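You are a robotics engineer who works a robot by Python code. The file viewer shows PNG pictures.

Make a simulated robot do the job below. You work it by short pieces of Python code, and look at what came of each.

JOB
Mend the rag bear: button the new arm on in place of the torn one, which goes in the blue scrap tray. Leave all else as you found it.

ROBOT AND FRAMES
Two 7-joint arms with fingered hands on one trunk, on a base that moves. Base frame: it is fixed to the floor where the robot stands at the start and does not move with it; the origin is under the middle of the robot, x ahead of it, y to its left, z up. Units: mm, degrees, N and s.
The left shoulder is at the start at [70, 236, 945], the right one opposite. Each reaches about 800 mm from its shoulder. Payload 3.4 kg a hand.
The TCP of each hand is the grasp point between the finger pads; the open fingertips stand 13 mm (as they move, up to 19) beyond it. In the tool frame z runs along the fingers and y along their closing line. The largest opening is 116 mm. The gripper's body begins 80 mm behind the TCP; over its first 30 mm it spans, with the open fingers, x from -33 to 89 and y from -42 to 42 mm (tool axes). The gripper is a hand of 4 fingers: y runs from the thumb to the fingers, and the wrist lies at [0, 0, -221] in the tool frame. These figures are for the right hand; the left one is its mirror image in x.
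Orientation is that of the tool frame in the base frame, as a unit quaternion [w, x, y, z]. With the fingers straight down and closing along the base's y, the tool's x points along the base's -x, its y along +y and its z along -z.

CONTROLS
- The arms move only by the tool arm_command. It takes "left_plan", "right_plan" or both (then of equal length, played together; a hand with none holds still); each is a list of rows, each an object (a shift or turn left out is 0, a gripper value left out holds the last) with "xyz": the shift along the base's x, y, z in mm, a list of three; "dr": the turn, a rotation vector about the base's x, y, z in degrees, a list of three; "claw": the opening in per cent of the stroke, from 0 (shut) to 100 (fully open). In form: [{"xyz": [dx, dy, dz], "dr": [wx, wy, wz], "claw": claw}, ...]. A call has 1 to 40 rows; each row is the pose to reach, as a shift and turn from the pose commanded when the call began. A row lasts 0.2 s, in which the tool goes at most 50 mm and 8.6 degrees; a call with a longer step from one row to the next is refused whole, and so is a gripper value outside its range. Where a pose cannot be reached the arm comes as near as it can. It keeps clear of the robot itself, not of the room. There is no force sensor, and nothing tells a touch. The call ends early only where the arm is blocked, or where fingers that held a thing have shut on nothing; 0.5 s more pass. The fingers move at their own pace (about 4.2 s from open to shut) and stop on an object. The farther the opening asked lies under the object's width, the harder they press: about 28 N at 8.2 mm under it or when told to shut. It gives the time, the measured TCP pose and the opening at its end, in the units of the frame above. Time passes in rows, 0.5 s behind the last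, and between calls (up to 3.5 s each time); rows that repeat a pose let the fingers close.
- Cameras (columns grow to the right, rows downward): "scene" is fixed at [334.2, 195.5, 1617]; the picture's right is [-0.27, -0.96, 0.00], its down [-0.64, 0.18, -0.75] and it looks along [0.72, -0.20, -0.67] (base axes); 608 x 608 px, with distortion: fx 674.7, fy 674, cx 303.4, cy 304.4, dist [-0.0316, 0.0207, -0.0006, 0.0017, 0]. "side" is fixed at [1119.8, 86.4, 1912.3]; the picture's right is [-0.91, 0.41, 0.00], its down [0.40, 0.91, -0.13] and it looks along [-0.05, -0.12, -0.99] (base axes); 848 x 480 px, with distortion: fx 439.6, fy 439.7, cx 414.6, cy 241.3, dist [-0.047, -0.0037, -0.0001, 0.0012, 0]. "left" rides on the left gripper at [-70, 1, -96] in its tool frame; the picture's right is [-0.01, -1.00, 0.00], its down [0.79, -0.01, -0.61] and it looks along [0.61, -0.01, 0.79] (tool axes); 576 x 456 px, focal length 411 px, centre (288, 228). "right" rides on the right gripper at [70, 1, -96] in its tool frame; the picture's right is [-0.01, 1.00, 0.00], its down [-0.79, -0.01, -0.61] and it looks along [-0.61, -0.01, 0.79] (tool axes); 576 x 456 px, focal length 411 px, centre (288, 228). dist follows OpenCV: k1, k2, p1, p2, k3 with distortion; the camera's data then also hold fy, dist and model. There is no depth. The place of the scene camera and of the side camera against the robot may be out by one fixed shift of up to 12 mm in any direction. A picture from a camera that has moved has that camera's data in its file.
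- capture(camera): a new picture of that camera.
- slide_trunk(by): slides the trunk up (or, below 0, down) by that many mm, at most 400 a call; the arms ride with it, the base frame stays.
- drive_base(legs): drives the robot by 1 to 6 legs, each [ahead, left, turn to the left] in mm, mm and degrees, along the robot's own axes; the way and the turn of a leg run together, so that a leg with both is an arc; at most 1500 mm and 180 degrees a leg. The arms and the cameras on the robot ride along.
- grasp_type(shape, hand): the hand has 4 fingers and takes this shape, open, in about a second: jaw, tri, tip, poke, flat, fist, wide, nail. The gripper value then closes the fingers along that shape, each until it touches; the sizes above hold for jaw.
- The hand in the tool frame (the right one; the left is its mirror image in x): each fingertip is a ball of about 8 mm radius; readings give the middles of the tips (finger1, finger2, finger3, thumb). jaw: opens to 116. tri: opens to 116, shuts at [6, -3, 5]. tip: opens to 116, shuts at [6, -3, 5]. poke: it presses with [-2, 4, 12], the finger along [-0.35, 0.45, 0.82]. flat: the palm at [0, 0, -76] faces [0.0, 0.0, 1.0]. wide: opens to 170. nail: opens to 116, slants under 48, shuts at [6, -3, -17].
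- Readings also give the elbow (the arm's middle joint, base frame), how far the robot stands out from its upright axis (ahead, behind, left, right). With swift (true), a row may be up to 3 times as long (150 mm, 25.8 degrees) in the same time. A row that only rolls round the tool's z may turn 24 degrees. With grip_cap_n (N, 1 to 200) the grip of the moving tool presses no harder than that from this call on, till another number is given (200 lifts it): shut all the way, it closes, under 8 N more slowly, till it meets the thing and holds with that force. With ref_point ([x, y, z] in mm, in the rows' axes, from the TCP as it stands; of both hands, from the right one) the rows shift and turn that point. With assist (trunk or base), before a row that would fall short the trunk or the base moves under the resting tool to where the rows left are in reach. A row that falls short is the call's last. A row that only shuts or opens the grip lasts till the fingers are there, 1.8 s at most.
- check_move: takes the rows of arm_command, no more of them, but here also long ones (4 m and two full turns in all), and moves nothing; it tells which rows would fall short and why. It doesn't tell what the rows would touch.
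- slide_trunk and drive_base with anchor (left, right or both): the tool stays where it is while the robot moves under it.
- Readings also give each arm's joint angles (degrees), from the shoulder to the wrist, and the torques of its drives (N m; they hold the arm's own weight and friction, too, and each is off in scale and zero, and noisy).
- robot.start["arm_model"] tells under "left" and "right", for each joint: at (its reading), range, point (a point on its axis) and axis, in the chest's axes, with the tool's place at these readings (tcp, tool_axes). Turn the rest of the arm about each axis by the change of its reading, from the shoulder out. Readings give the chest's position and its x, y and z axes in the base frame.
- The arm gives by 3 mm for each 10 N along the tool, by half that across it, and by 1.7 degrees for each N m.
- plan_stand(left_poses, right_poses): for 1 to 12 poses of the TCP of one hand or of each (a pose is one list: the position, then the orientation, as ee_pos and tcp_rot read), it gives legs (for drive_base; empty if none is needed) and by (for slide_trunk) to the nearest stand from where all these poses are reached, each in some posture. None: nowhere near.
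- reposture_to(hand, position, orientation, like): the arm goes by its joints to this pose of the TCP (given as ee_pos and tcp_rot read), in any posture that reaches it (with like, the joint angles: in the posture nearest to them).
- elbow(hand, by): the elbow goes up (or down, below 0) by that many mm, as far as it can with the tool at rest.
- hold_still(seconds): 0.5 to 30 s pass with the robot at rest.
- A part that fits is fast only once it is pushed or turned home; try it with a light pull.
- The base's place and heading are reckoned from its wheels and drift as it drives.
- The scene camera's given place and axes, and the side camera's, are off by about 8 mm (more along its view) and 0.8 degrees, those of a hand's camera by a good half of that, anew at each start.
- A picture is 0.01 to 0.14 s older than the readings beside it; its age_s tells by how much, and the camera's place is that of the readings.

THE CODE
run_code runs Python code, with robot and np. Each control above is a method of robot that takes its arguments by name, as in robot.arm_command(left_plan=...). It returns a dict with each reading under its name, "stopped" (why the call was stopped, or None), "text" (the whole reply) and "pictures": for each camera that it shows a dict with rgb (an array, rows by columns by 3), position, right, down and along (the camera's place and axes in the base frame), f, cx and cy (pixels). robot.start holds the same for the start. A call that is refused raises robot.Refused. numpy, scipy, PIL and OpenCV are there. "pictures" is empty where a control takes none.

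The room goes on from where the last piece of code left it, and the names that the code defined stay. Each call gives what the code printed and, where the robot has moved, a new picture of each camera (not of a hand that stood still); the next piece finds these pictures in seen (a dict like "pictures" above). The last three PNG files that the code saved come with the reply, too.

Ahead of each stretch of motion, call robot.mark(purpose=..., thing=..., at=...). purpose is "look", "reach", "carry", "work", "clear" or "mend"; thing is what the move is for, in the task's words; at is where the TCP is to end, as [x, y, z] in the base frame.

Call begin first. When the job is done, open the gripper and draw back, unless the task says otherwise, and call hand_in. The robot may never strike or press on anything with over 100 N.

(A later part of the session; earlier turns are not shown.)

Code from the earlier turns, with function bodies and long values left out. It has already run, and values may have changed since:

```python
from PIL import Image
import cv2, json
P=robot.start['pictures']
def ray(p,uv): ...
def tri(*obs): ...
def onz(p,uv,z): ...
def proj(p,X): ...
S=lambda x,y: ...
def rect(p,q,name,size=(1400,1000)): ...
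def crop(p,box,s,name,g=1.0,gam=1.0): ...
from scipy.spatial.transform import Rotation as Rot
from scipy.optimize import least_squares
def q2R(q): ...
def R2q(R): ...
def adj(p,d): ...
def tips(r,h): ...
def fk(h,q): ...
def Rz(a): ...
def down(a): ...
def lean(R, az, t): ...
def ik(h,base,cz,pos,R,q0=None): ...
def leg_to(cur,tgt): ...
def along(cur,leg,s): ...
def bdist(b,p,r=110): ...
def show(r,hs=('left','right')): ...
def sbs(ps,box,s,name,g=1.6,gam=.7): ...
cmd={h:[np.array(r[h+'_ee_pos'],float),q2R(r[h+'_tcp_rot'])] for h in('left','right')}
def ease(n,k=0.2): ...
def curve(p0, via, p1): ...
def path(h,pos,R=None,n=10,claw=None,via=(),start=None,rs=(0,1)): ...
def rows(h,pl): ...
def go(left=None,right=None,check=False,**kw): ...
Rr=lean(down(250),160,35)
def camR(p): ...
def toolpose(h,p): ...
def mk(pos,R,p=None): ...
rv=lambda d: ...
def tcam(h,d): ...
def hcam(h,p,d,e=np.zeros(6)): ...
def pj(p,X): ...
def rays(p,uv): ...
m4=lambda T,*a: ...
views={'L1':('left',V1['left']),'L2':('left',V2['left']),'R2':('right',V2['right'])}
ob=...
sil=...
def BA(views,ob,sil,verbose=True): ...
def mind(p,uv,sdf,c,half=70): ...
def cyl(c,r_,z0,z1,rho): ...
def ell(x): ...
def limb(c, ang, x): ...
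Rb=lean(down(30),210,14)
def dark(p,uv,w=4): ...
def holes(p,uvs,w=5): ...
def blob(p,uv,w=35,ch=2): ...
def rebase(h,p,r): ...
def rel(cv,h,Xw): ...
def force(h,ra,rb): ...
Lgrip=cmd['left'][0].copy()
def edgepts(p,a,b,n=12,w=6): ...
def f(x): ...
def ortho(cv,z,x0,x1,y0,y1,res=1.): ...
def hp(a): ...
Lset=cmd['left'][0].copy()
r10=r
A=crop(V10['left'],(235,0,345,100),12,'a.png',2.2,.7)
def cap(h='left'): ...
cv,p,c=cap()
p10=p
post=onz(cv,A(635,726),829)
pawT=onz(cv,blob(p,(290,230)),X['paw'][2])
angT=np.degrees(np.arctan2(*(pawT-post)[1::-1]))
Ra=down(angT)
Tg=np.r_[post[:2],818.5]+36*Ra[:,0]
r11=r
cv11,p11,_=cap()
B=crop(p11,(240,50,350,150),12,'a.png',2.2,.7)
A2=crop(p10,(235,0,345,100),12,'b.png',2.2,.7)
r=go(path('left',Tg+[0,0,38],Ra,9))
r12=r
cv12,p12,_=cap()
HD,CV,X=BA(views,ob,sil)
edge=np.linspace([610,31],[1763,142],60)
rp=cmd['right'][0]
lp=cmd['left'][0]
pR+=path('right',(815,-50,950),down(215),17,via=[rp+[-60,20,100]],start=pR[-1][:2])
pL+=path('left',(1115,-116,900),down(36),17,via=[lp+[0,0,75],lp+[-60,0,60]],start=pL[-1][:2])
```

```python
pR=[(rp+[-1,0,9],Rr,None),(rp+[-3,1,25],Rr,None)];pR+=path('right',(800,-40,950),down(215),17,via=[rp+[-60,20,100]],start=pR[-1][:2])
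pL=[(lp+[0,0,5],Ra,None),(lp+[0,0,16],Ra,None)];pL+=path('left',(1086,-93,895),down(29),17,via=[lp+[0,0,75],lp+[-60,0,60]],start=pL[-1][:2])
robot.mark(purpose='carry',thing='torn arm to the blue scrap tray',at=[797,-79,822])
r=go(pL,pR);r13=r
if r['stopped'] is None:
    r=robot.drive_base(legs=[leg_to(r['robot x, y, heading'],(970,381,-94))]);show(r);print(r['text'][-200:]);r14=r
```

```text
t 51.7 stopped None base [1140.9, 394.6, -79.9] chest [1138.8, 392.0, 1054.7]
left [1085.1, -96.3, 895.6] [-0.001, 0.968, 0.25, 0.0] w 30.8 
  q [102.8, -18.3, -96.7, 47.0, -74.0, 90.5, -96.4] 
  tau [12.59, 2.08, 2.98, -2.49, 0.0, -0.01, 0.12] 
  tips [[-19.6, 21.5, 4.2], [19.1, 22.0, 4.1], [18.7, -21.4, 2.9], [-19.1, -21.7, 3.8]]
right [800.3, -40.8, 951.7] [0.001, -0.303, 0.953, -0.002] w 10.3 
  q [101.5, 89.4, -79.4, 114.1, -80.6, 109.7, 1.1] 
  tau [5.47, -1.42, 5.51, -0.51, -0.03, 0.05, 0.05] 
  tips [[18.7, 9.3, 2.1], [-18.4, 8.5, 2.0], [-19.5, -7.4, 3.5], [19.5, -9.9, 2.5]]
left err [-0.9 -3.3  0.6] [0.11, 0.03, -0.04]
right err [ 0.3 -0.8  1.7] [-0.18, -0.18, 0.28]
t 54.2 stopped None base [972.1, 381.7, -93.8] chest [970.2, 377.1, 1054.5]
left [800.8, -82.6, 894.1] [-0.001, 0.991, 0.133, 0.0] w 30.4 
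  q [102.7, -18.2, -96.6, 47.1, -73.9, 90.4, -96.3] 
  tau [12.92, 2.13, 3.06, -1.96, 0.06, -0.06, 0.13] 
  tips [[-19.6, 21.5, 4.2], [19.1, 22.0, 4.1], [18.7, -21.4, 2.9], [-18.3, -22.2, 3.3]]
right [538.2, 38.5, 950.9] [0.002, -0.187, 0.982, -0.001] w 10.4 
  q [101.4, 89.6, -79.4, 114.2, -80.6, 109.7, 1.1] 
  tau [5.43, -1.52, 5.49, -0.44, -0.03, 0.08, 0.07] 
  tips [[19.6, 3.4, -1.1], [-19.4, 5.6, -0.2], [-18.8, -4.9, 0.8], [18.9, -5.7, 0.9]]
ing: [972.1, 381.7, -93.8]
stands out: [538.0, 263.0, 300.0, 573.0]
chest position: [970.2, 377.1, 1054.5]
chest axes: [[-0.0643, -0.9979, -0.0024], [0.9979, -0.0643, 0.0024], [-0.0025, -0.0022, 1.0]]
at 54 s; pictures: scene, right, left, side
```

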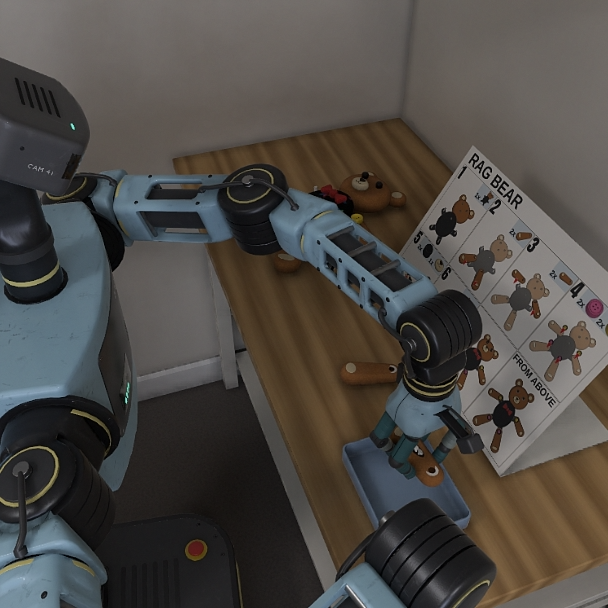

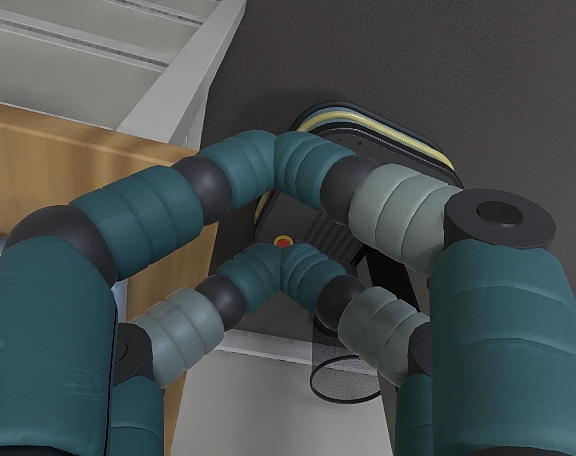

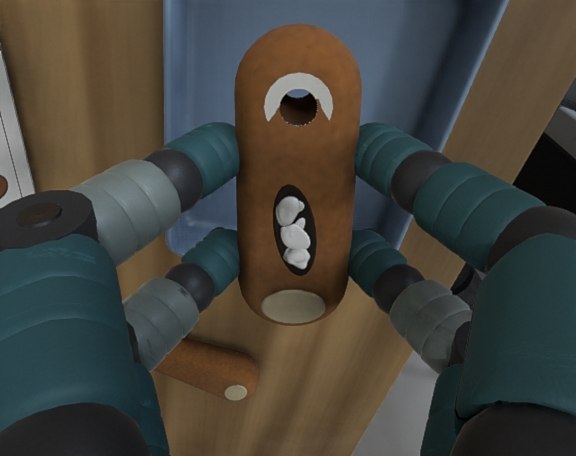

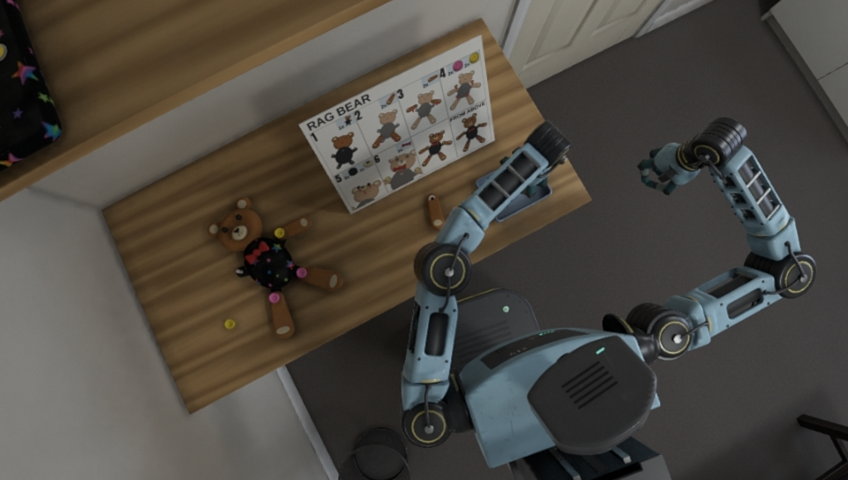

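```python
cv14,p14,_=cap();print(toolpose('left',p14)[0])
for z in(815,825):
    print(z,[onz(cv14,uv,z)[:2] for uv in[(164,5),(165,230),(178,260),(506,3),(400,247)]])
print('paw',onz(cv14,blob(p14,(235,393),18),826))
A=crop(p14,(140,170,300,420),6,'a.png',1.5,.8)
B=crop(P['right'],(345,335,480,456),8,'b.png',1.3,.9)
C=crop(P['scene'],(335,415,480,560),8,'c.png',1.5,.8)
```

```text
[801.  -80.9 893.8]
815 [array([ 773.8, -140. ]), array([ 885. , -129.1]), array([ 905.4, -119.7]), array([737.5, -13.5]), array([861.4,   0.4])]
825 [array([ 771.5, -137.9]), array([ 876.5, -127.6]), array([ 895.7, -118.7]), array([737.3, -18.5]), array([854.2,  -5.4])]
blob [235.68, 392.28] 22.25 15.25
paw [1016.1  -62.3  826. ]
at 56 s; pictures: a.png, b.png, c.png
```

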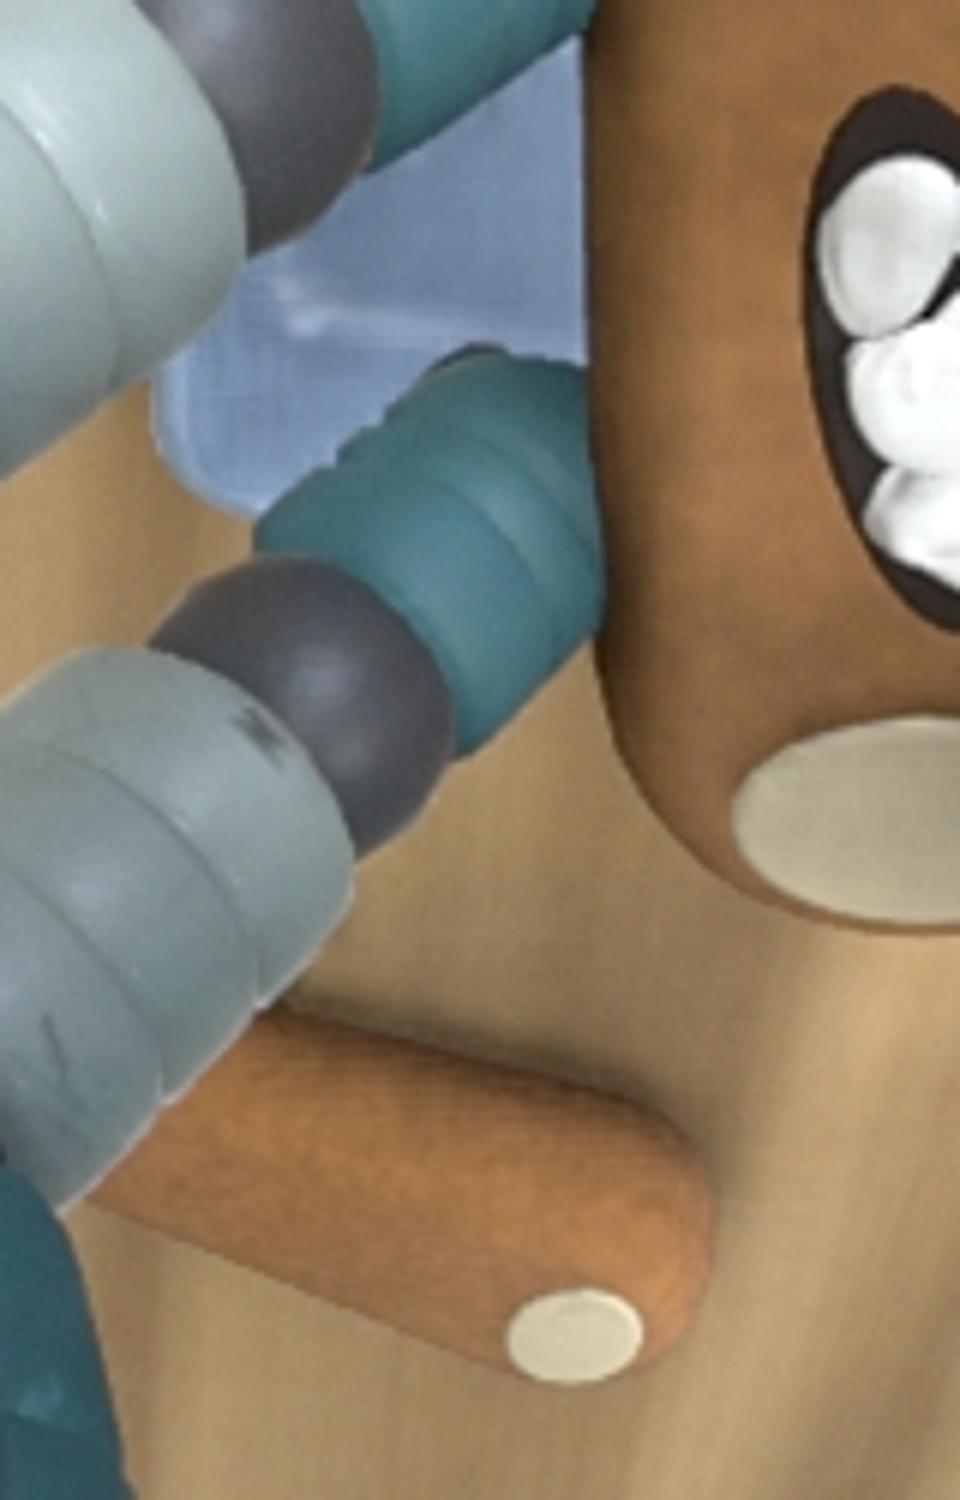

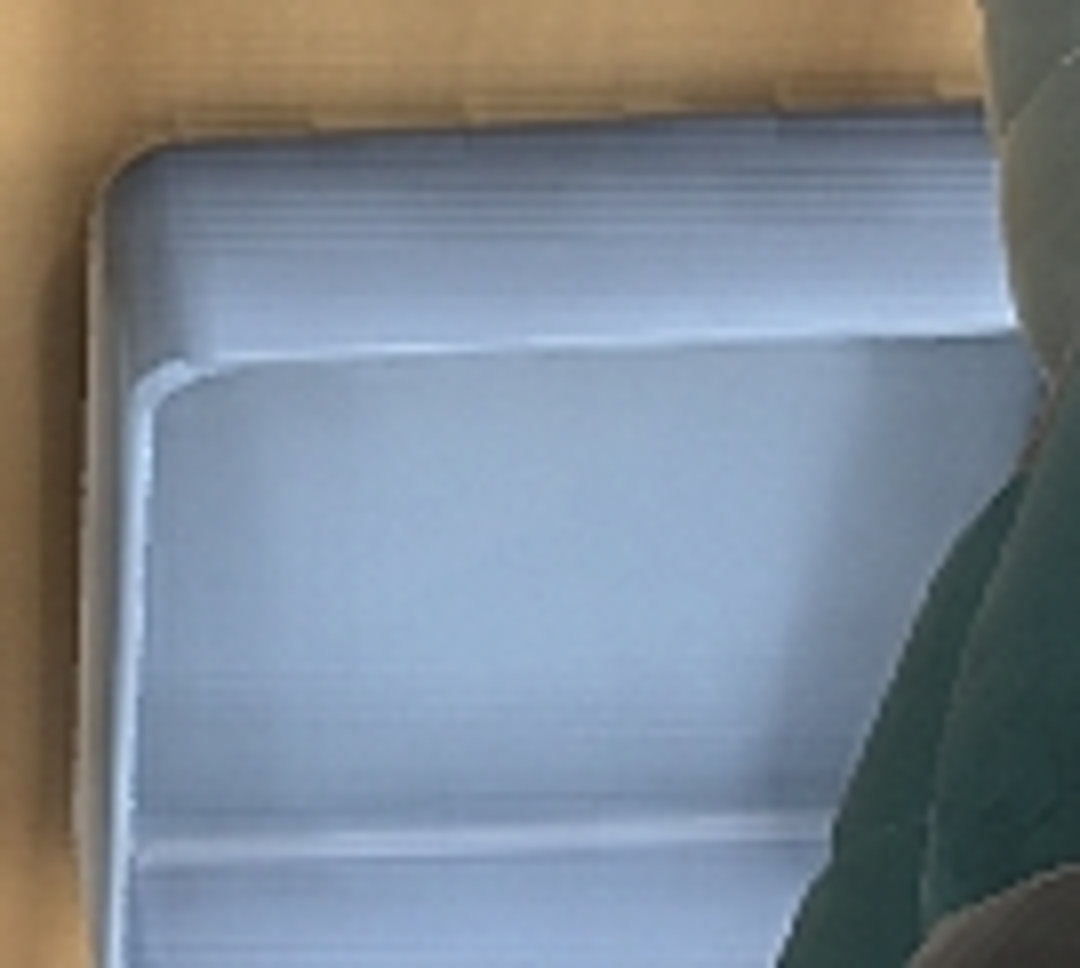

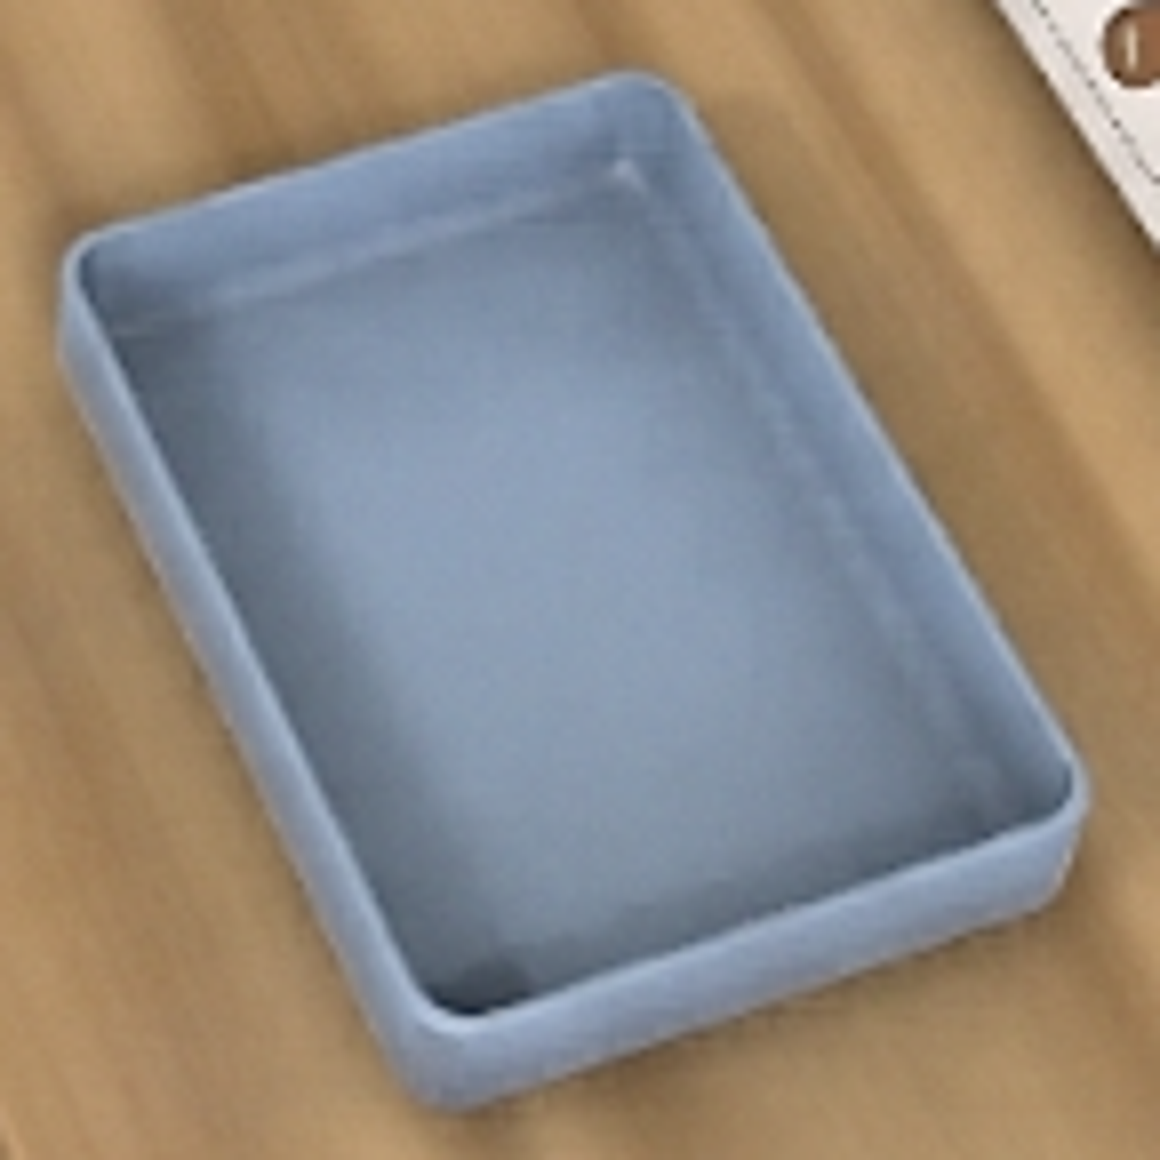

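```python
dth=r14['robot x, y, heading'][2]-r13['robot x, y, heading'][2]
cmd['left']=[toolpose('left',p14)[0],toolpose('left',p14)[1]];cmd['right']=[np.array(r14['right_ee_pos']),q2R(r14['right_tcp_rot'])]
print(np.degrees(Rot.from_matrix(cmd['left'][1]@(Rz(dth)@down(29)).T).as_rotvec()))
cmd['left'][1]=Rz(dth)@down(29);Rt=cmd['left'][1]
Tt=np.array([803,-74,820.5])
robot.mark(purpose='carry',thing='torn arm into the blue scrap tray',at=Tt.tolist())
pL=path('left',Tt+[0,0,3],Rt,6)+[(Tt,Rt,None)]
r=go(pL,[(cmd['right'][0],cmd['right'][1],60)]*len(pL));r15=r;print(force('left',r14,r))
cv15,p15,_=cap();crop(p15,(0,0,576,456),1,'a.png',1.3,.8)
if r['stopped'] is None:
    Rn=down(80);Tn=np.array([1011,-91,856.])
    robot.mark(purpose='clear',thing='torn arm',at=(Tt+[0,0,36]).tolist())
    r=go([(Tt,Rt,42)]+path('left',Tt+[0,0,36],Rt,3))
    cv16,p16,_=cap();crop(p16,(0,0,576,456),1,'b.png',1.3,.8)
    robot.mark(purpose='reach',thing='new arm',at=[1011,-91,817])
    r=go(path('left',Tn,Rn,10,via=[Tt+[20,0,70],Tn+[-30,0,25]]));r17=r
```

```text
[0.2 0.1 0.2]
t 58.2 stopped None base [972.1, 381.7, -93.8] chest [970.5, 377.2, 1054.6]
left [803.2, -76.0, 821.6] [-0.001, 0.991, 0.133, 0.001] w 30.3 
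  q [95.7, -16.5, -101.4, 52.6, -77.6, 83.0, -93.3] 
  tau [10.45, 0.24, 2.5, -1.76, 0.23, 0.09, 0.11] 
  tips [[-19.6, 21.5, 4.2], [19.1, 22.0, 4.1], [19.6, -22.4, 3.9], [-18.3, -22.2, 3.3]]
right [538.5, 38.6, 951.1] [0.002, -0.187, 0.982, -0.001] w 70.2 
  q [101.4, 89.6, -79.4, 114.2, -80.6, 109.7, 1.1] 
  tau [4.98, -1.73, 5.42, -0.81, -0.06, 0.05, 0.02] 
  tips [[18.8, 44.5, 5.4], [-18.6, 43.3, 6.3], [-18.9, -43.4, 5.7], [18.2, -42.9, 4.6]]
left err [ 0.2 -2.   1.1] [0.13, -0.1, 0.19]
right err [0.3 0.1 0.2] [0.0, 0.0, 0.0]
[ 0.2 -1.3  4.1]
t 60.2 stopped None base [972.1, 381.7, -93.8] chest [970.5, 377.1, 1054.5]
left [804.5, -75.4, 856.3] [-0.001, 0.991, 0.133, 0.0] w 48.8 
  q [99.3, -16.0, -98.7, 52.9, -76.0, 86.3, -93.3] 
  tau [12.95, 1.79, 3.41, -2.47, 0.11, -0.04, 0.15] 
  tips [[-19.1, 31.8, 4.1], [18.8, 32.4, 5.4], [18.7, -33.4, 3.8], [-18.6, -32.1, 4.0]]
left err [ 1.5 -1.4 -0.2] [0.11, 0.02, 0.19]
right err [0.3 0.  0.1] [0.0, 0.0, 0.0]
t 62.6 stopped None base [972.1, 381.7, -93.8] chest [972.1, 377.8, 1053.7]
left [1013.9, -92.7, 856.7] [0.002, 0.766, 0.643, -0.002] w 48.8 
  q [107.1, 26.8, -106.0, 96.1, -75.8, 80.3, -30.3] 
  tau [11.96, 0.34, 4.53, -2.19, -0.05, -0.07, 0.19] 
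  tips [[-19.1, 31.8, 4.1], [18.8, 32.4, 5.4], [18.7, -33.4, 3.8], [-18.6, -32.1, 4.0]]
left err [ 2.9 -1.7  0.7] [-0.32, 0.03, 0.02]
right err [0.2 0.  0.1] [0.0, 0.0, 0.0]
at 63 s; pictures: scene, right, left, side, a.png, b.png
```

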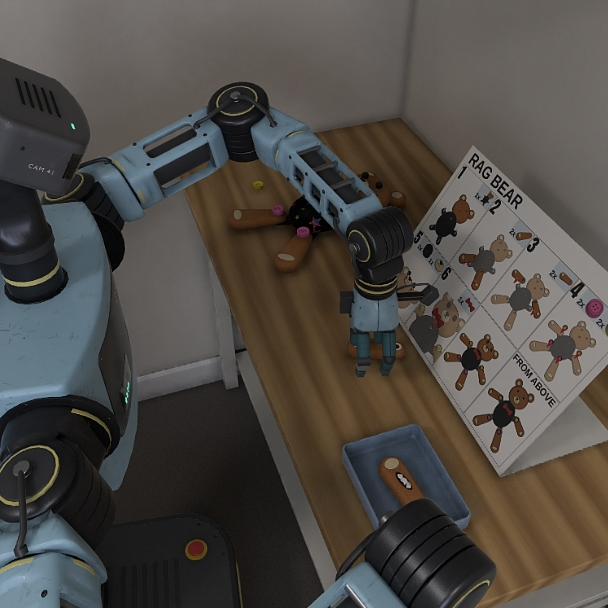

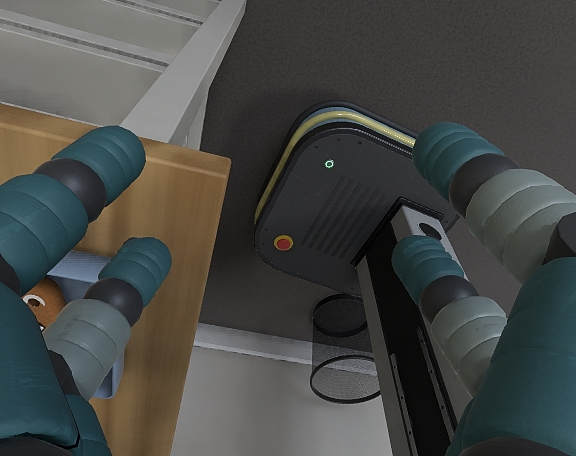

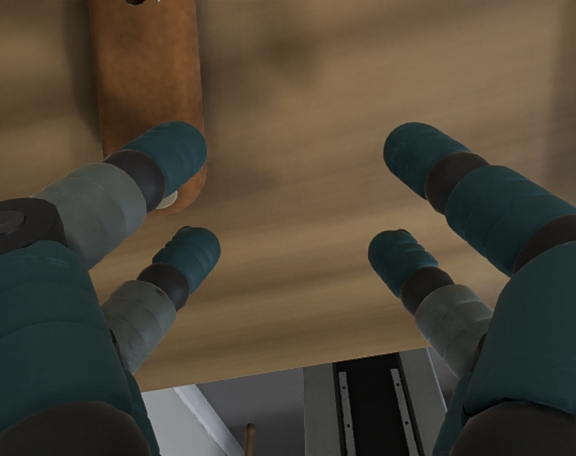

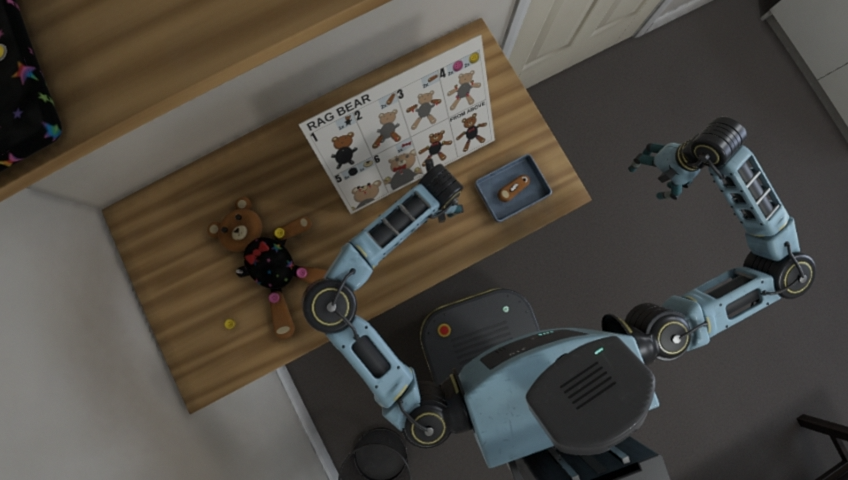

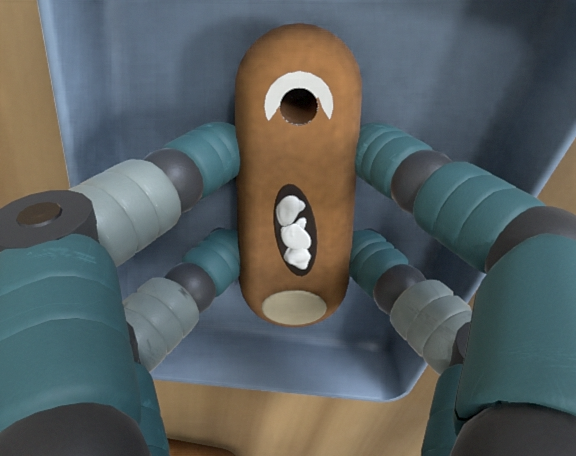

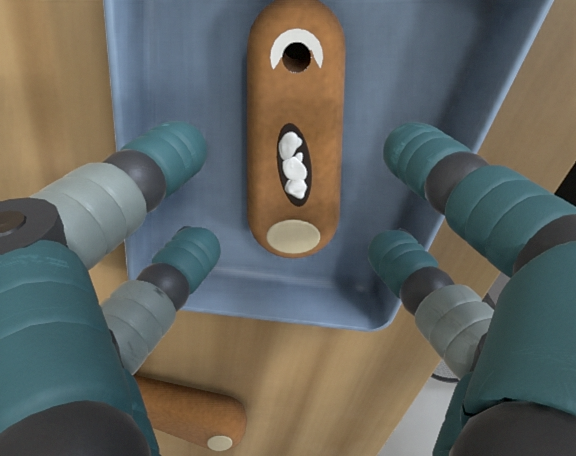

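```python
V17=dict(seen);cv17,p17,_=cap();print(toolpose('left',p17)[0])
sc=robot.capture(camera='scene')['pictures']['scene'];sd=robot.capture(camera='side')['pictures']['side']
print('before',onz(cv16,(219,443),826),'now paw',onz(cv17,(155,198),826),'hole',onz(cv17,(134,-8),822))
def cr(p,box,s,g=1.5,gam=.75):
    a=np.clip((np.asarray(p['rgb'])/255.)**gam*g*255,0,255).astype(np.uint8);im=Image.fromarray(a).crop(box);return np.array(im.resize((im.width*s,im.height*s),Image.BICUBIC))
def sbs(ps,box,s,name,g=1.5,gam=.75): Image.fromarray(np.hstack([cr(p,box,s,g,gam) for p in ps])).save(name)
sbs([P['scene'],sc],(320,290,450,410),6,'a.png')
sbs([P['side'],sd],(380,150,500,260),6,'b.png')
sbs([V17['left'],p17],(0,0,576,456),1,'c.png')
print(r17['text'])
```

```text
[1011.7  -91.4  856.3]
before [1021.3  -62.5  826. ] now paw [1065.2  -85.6  826. ] hole [1047.9 -150.9  822. ]
t: 62.6
left_ee_pos: [1013.9, -92.7, 856.7]
left_tcp_rot: [0.002, 0.766, 0.643, -0.002]
left_grip_width: 48.8
left_shape: tri
left_fingertips: [[-19.1, 31.8, 4.1], [18.8, 32.4, 5.4], [18.7, -33.4, 3.8], [-18.6, -32.1, 4.0]]
left_joint angles: [107.1, 26.8, -106.0, 96.1, -75.8, 80.3, -30.3]
left_joint torques: [11.96, 0.34, 4.53, -2.19, -0.05, -0.07, 0.19]
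left_elbow: [1284.8, 40.7, 1120.3]
right_ee_pos: [538.4, 38.5, 951.0]
right_tcp_rot: [0.002, -0.187, 0.982, -0.001]
right_grip_width: 70.3
right_shape: jaw
right_fingertips: [[19.0, 43.4, 5.2], [-18.6, 43.3, 6.3], [-18.9, -43.4, 5.7], [18.2, -42.9, 4.6]]
right_joint angles: [101.5, 89.6, -79.4, 114.0, -80.6, 109.8, 0.9]
right_joint torques: [5.42, -1.22, 5.41, -0.67, -0.07, 0.07, 0.05]
right_elbow: [460.2, 315.7, 1065.7]
left joints allow a turn about the tool's z of: [140.0, -220.0]
trunk travel left (down, up): [-561.0, 379.0]
robot x, y, heading: [972.1, 381.7, -93.8]
stands out: [565.0, 263.0, 402.0, 571.0]
chest position: [972.1, 377.8, 1053.7]
chest axes: [[-0.0643, -0.9979, -0.0024], [0.9979, -0.0643, 0.0011], [-0.0013, -0.0023, 1.0]]
at 63 s; pictures: a.png, b.png, c.png
```

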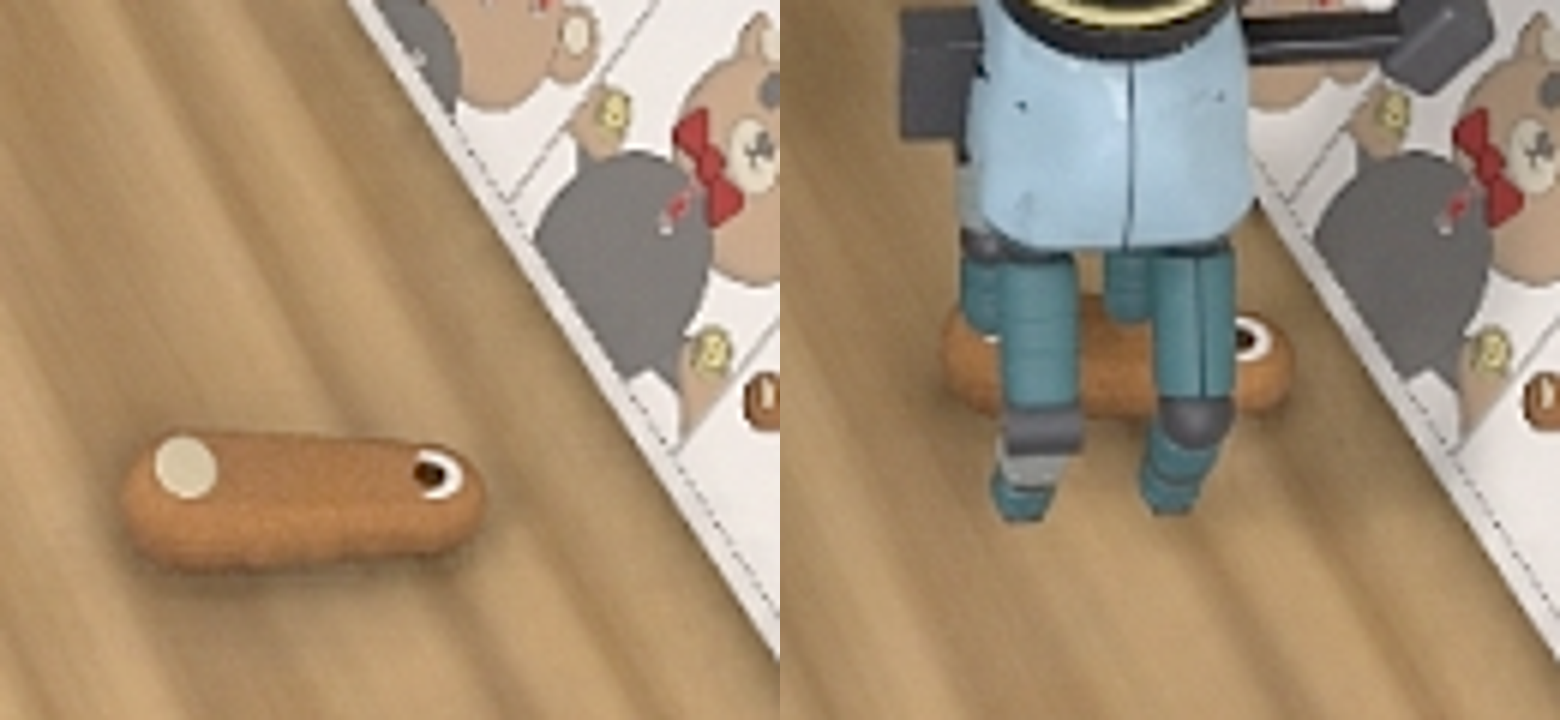

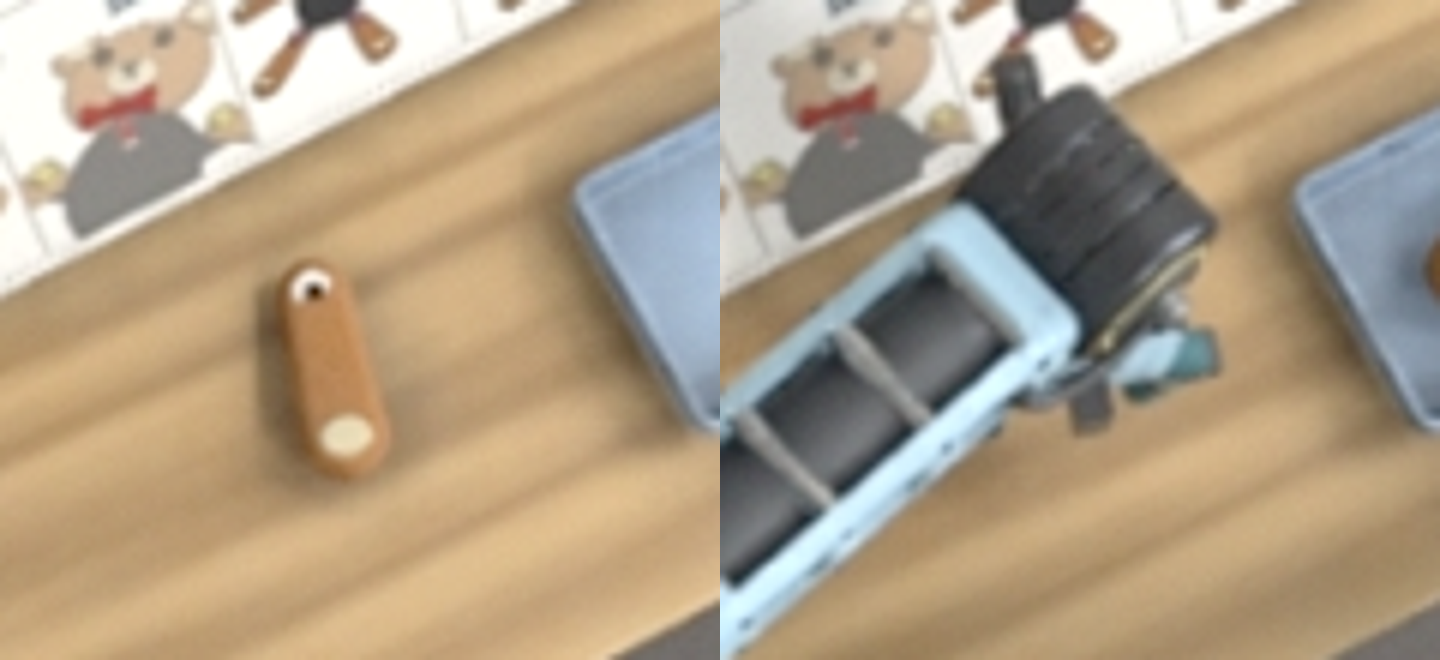

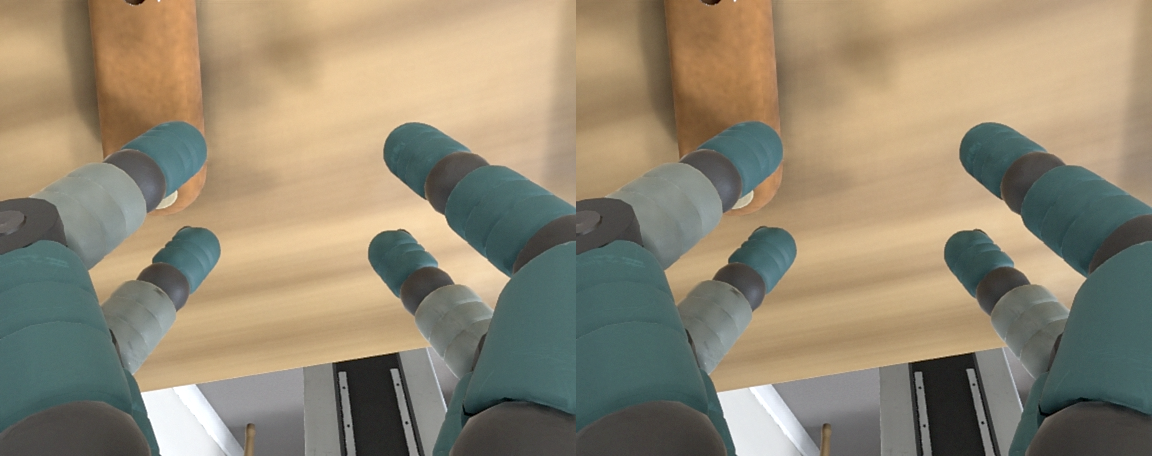

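```python
rebase('left',p17,r17)
Rn=down(75);Tn=np.array([1048,-151,850.])+35*Rn[:,0]
robot.mark(purpose='reach',thing='new arm',at=[float(Tn[0]),float(Tn[1]),817])
r=go(path('left',Tn,Rn,5));r18=r
```

```text
t 64.1 stopped None base [972.1, 381.7, -93.8] chest [972.3, 377.8, 1053.7]
left [1057.2, -116.8, 850.4] [-0.001, 0.792, 0.611, -0.001] w 48.8 
  q [105.9, 32.5, -106.6, 94.2, -77.1, 81.1, -42.3] 
  tau [11.99, -0.6, 4.83, -1.91, -0.01, 0.04, 0.11] 
  tips [[-19.1, 31.8, 4.1], [18.8, 32.4, 5.4], [18.7, -33.4, 3.8], [-18.6, -32.1, 4.0]]
left err [0.1 0.4 0.4] [0.02, 0.16, 0.3]
right err [0.4 0.  0.2] [0.0, 0.0, 0.0]
at 64 s; pictures: scene, left, side
```

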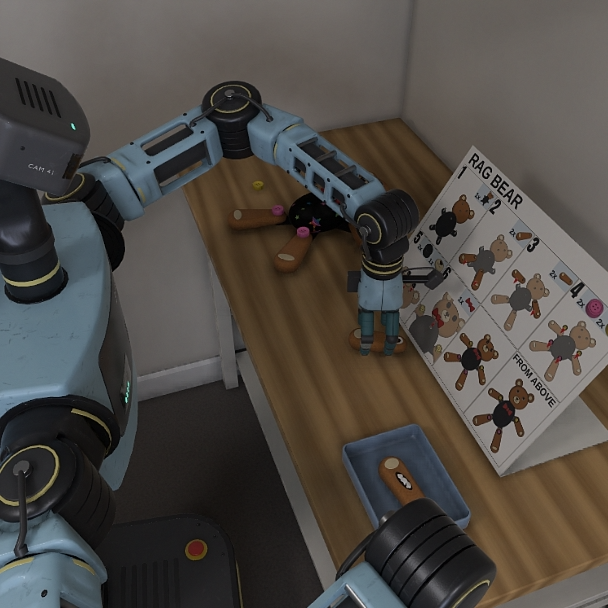

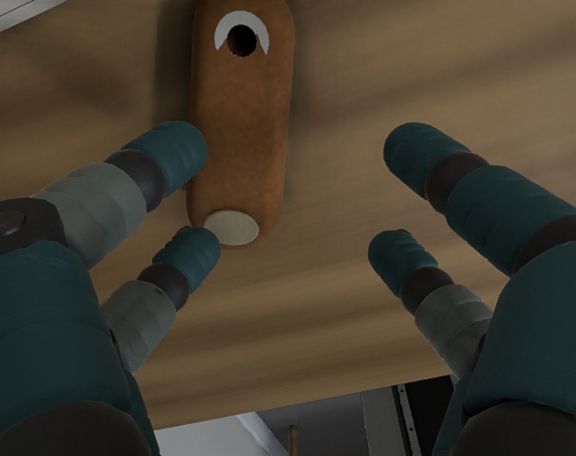

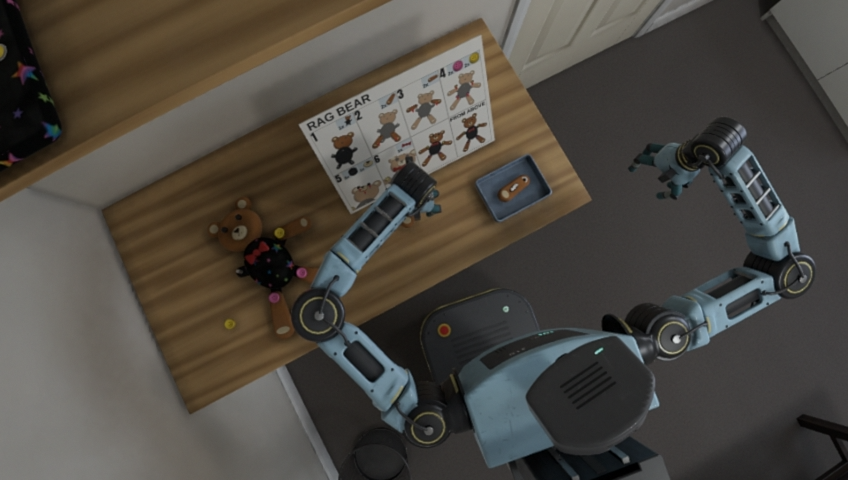

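```python
V18=dict(seen);cv18,p18,c=cap();print(c['text'])
sc2=robot.capture(camera='scene')['pictures']['scene']
sbs([sc,V18['scene'],sc2],(330,300,430,390),5,'a.png')
sbs([V18['left'],p18],(150,0,350,280),3,'b.png')
A=crop(p18,(190,0,300,90),12,'c.png',2,.7)
print(toolpose('left',p18)[0])
```

```text
taken
[1056.2 -117.5  850. ]
at 64 s; pictures: a.png, b.png, c.png
```

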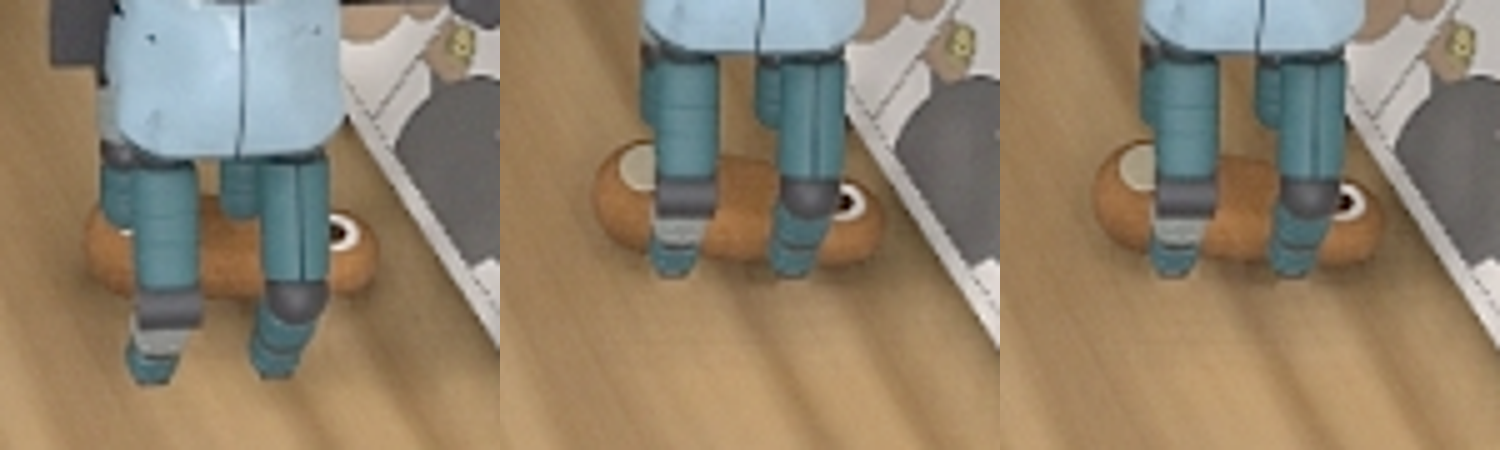

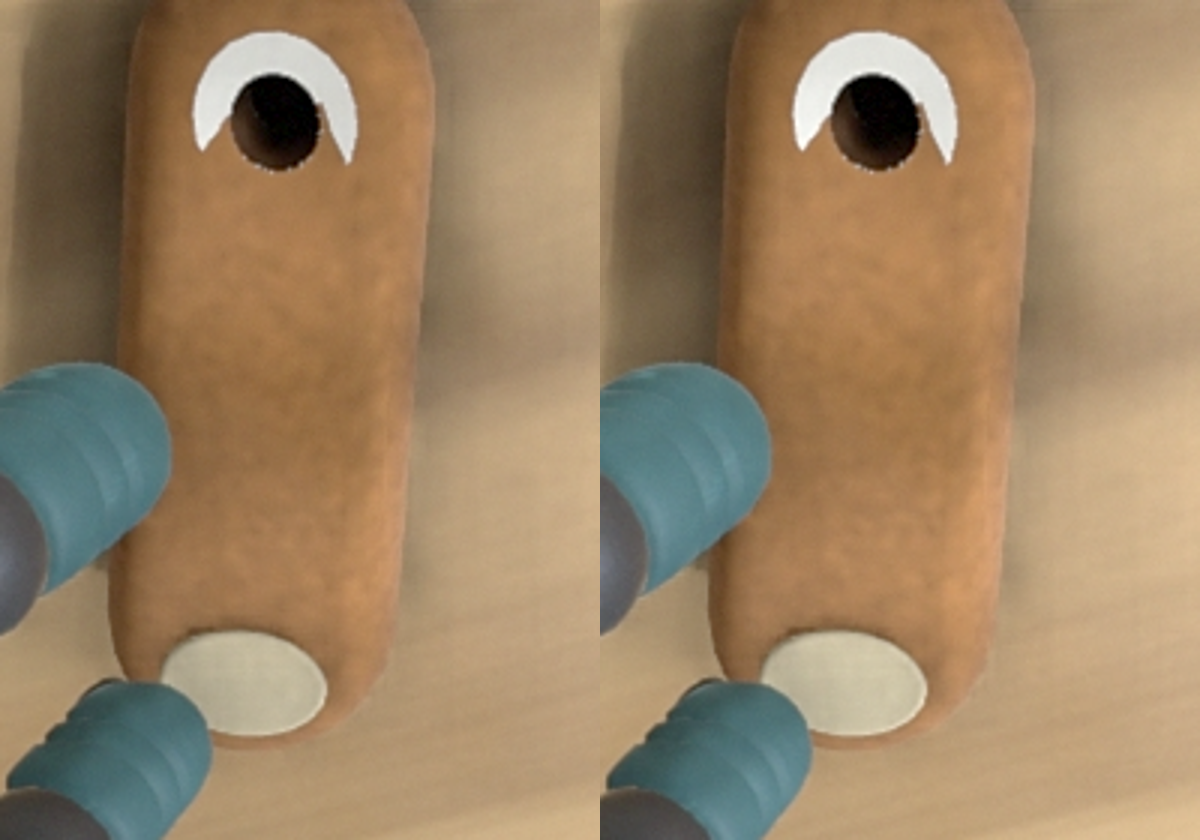

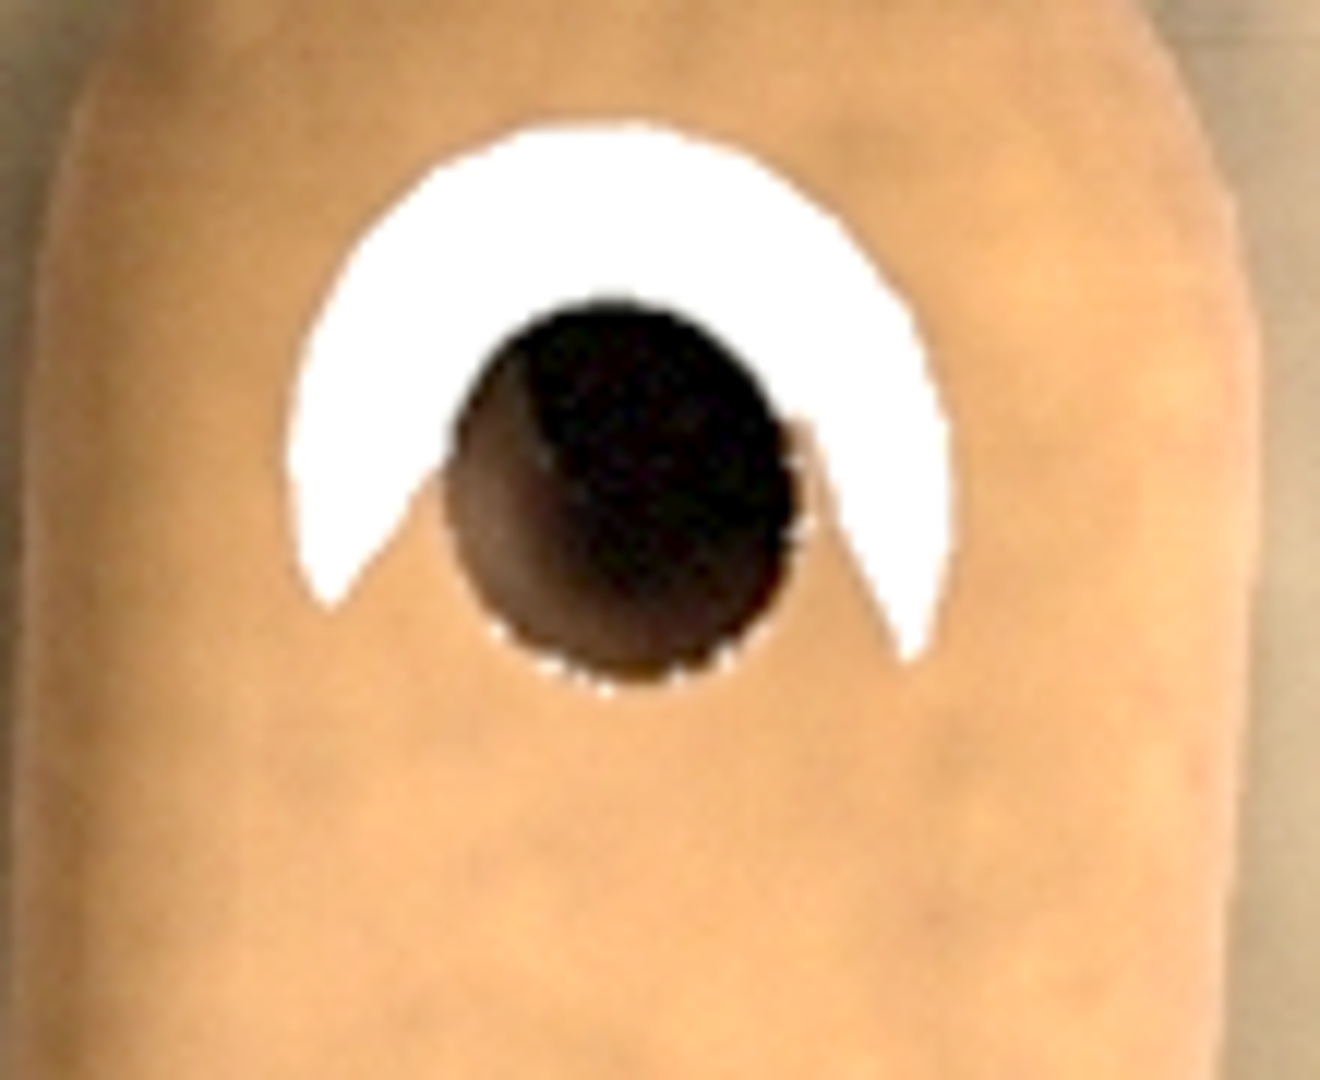

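```python
r19=robot.hold_still(seconds=1.0);cv19,p19,_=cap()
from scipy.ndimage import map_coordinates
def radial(p,c,r0,r1,angs,ch=2,sign=-1,asp=1.):
    a=np.asarray(p['rgb']).astype(np.float32);a=a[...,ch] if isinstance(ch,int) else a@np.float32(ch)
    a=cv2.GaussianBlur(a,(0,0),.7);out=[];rs=np.arange(r0,r1,.1)
    for an in np.radians(angs):
        d=np.array([np.cos(an),np.sin(an)*asp]);g=np.gradient(map_coordinates(a,[c[1]+rs*d[1],c[0]+rs*d[0]],order=3))*sign
        k=g.argmax();w=np.clip(g-.5*g[k],0,None)*(np.abs(rs-rs[k])<2);out.append(np.array(c)+d*(w@rs)/w.sum())
    return np.array(out)
def fitcirc(xy):
    s=least_squares(lambda x:np.hypot(*(xy-x[:2]).T)-x[2],np.r_[xy.mean(0),5],loss='soft_l1',f_scale=.1);return s.x,s.fun.std()
def onzs(cv,uv,z):
    v=rays(cv,uv);return cv['position']+v*((z-cv['position'][2])/v[:,2])[:,None]
def limbpts(p,rc,rr,pc,pr,asp,pang=np.arange(0,360,10)):
    return radial(p,rc,rr*.78,rr*1.25,np.arange(175,366,6)),radial(p,pc,pr*.75,pr*1.17,pang,ch=(-.5,.3,1),asp=asp),radial(p,rc,rr*.38,rr*.72,np.arange(205,336,8),sign=1)
LP={'10':limbpts(p10,(289.5,56),27,(290,232),26.6,.59),'11':limbpts(p11,(294.5,107),34,(292,306.4),32,.52),'12':limbpts(p12,(295,107),34,(292,306.4),32,.52),
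'16':limbpts(p16,(297,56),27,(293,236),26.6,.59),'18':limbpts(p18,(242,40),28,(231,227),27.5,.62,np.r_[0:100:10,200:360:10]),'19':limbpts(p19,(242,40),28,(231,227),27.5,.62,np.r_[0:100:10,200:360:10])}
cvs={'10':CV['L10'],'11':CV['L11'],'16':cv16,'18':cv18,'19':cv19}
for k,cv in cvs.items():
    cr_,sd_=fitcirc(onzs(cv,LP[k][0],823.5)[:,:2]);e=cv2.fitEllipse((onzs(cv,LP[k][1],826.9)[:,:2]-cr_[:2]).astype(np.float32))
    print(k,np.round(cr_,2).tolist(),round(sd_,2),'paw',np.round(np.hypot(*e[0]),2),np.round(np.degrees(np.arctan2(e[0][1],e[0][0])),1),np.round(e[1],2).tolist(),'hole',np.round(fitcirc(onzs(cv,LP[k][2],823.5)[:,:2])[0],2).tolist())
print(np.abs(LP['18'][0]-LP['19'][0]).max())
```

```text
10 [1522.15, -138.47, 8.02] 0.04 paw 65.57 44.1 [16.18, 21.03] hole [1522.47, -138.24, 4.83]
11 [1522.51, -138.02, 8.11] 0.04 paw 65.91 44.3 [16.24, 21.2] hole [1522.84, -137.84, 4.89]
16 [770.42, -82.5, 8.06] 0.03 paw 68.42 15.3 [17.44, 21.64] hole [770.47, -82.46, 4.39]
18 [1060.56, -161.59, 7.75] 0.03 paw 65.49 68.7 [16.52, 20.49] hole [1060.56, -161.65, 4.17]
19 [1060.35, -161.39, 7.73] 0.03 paw 65.53 68.7 [16.62, 20.42] hole [1060.36, -161.38, 4.2]
1.1267317889693231
at 65 s; pictures: scene, side
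```

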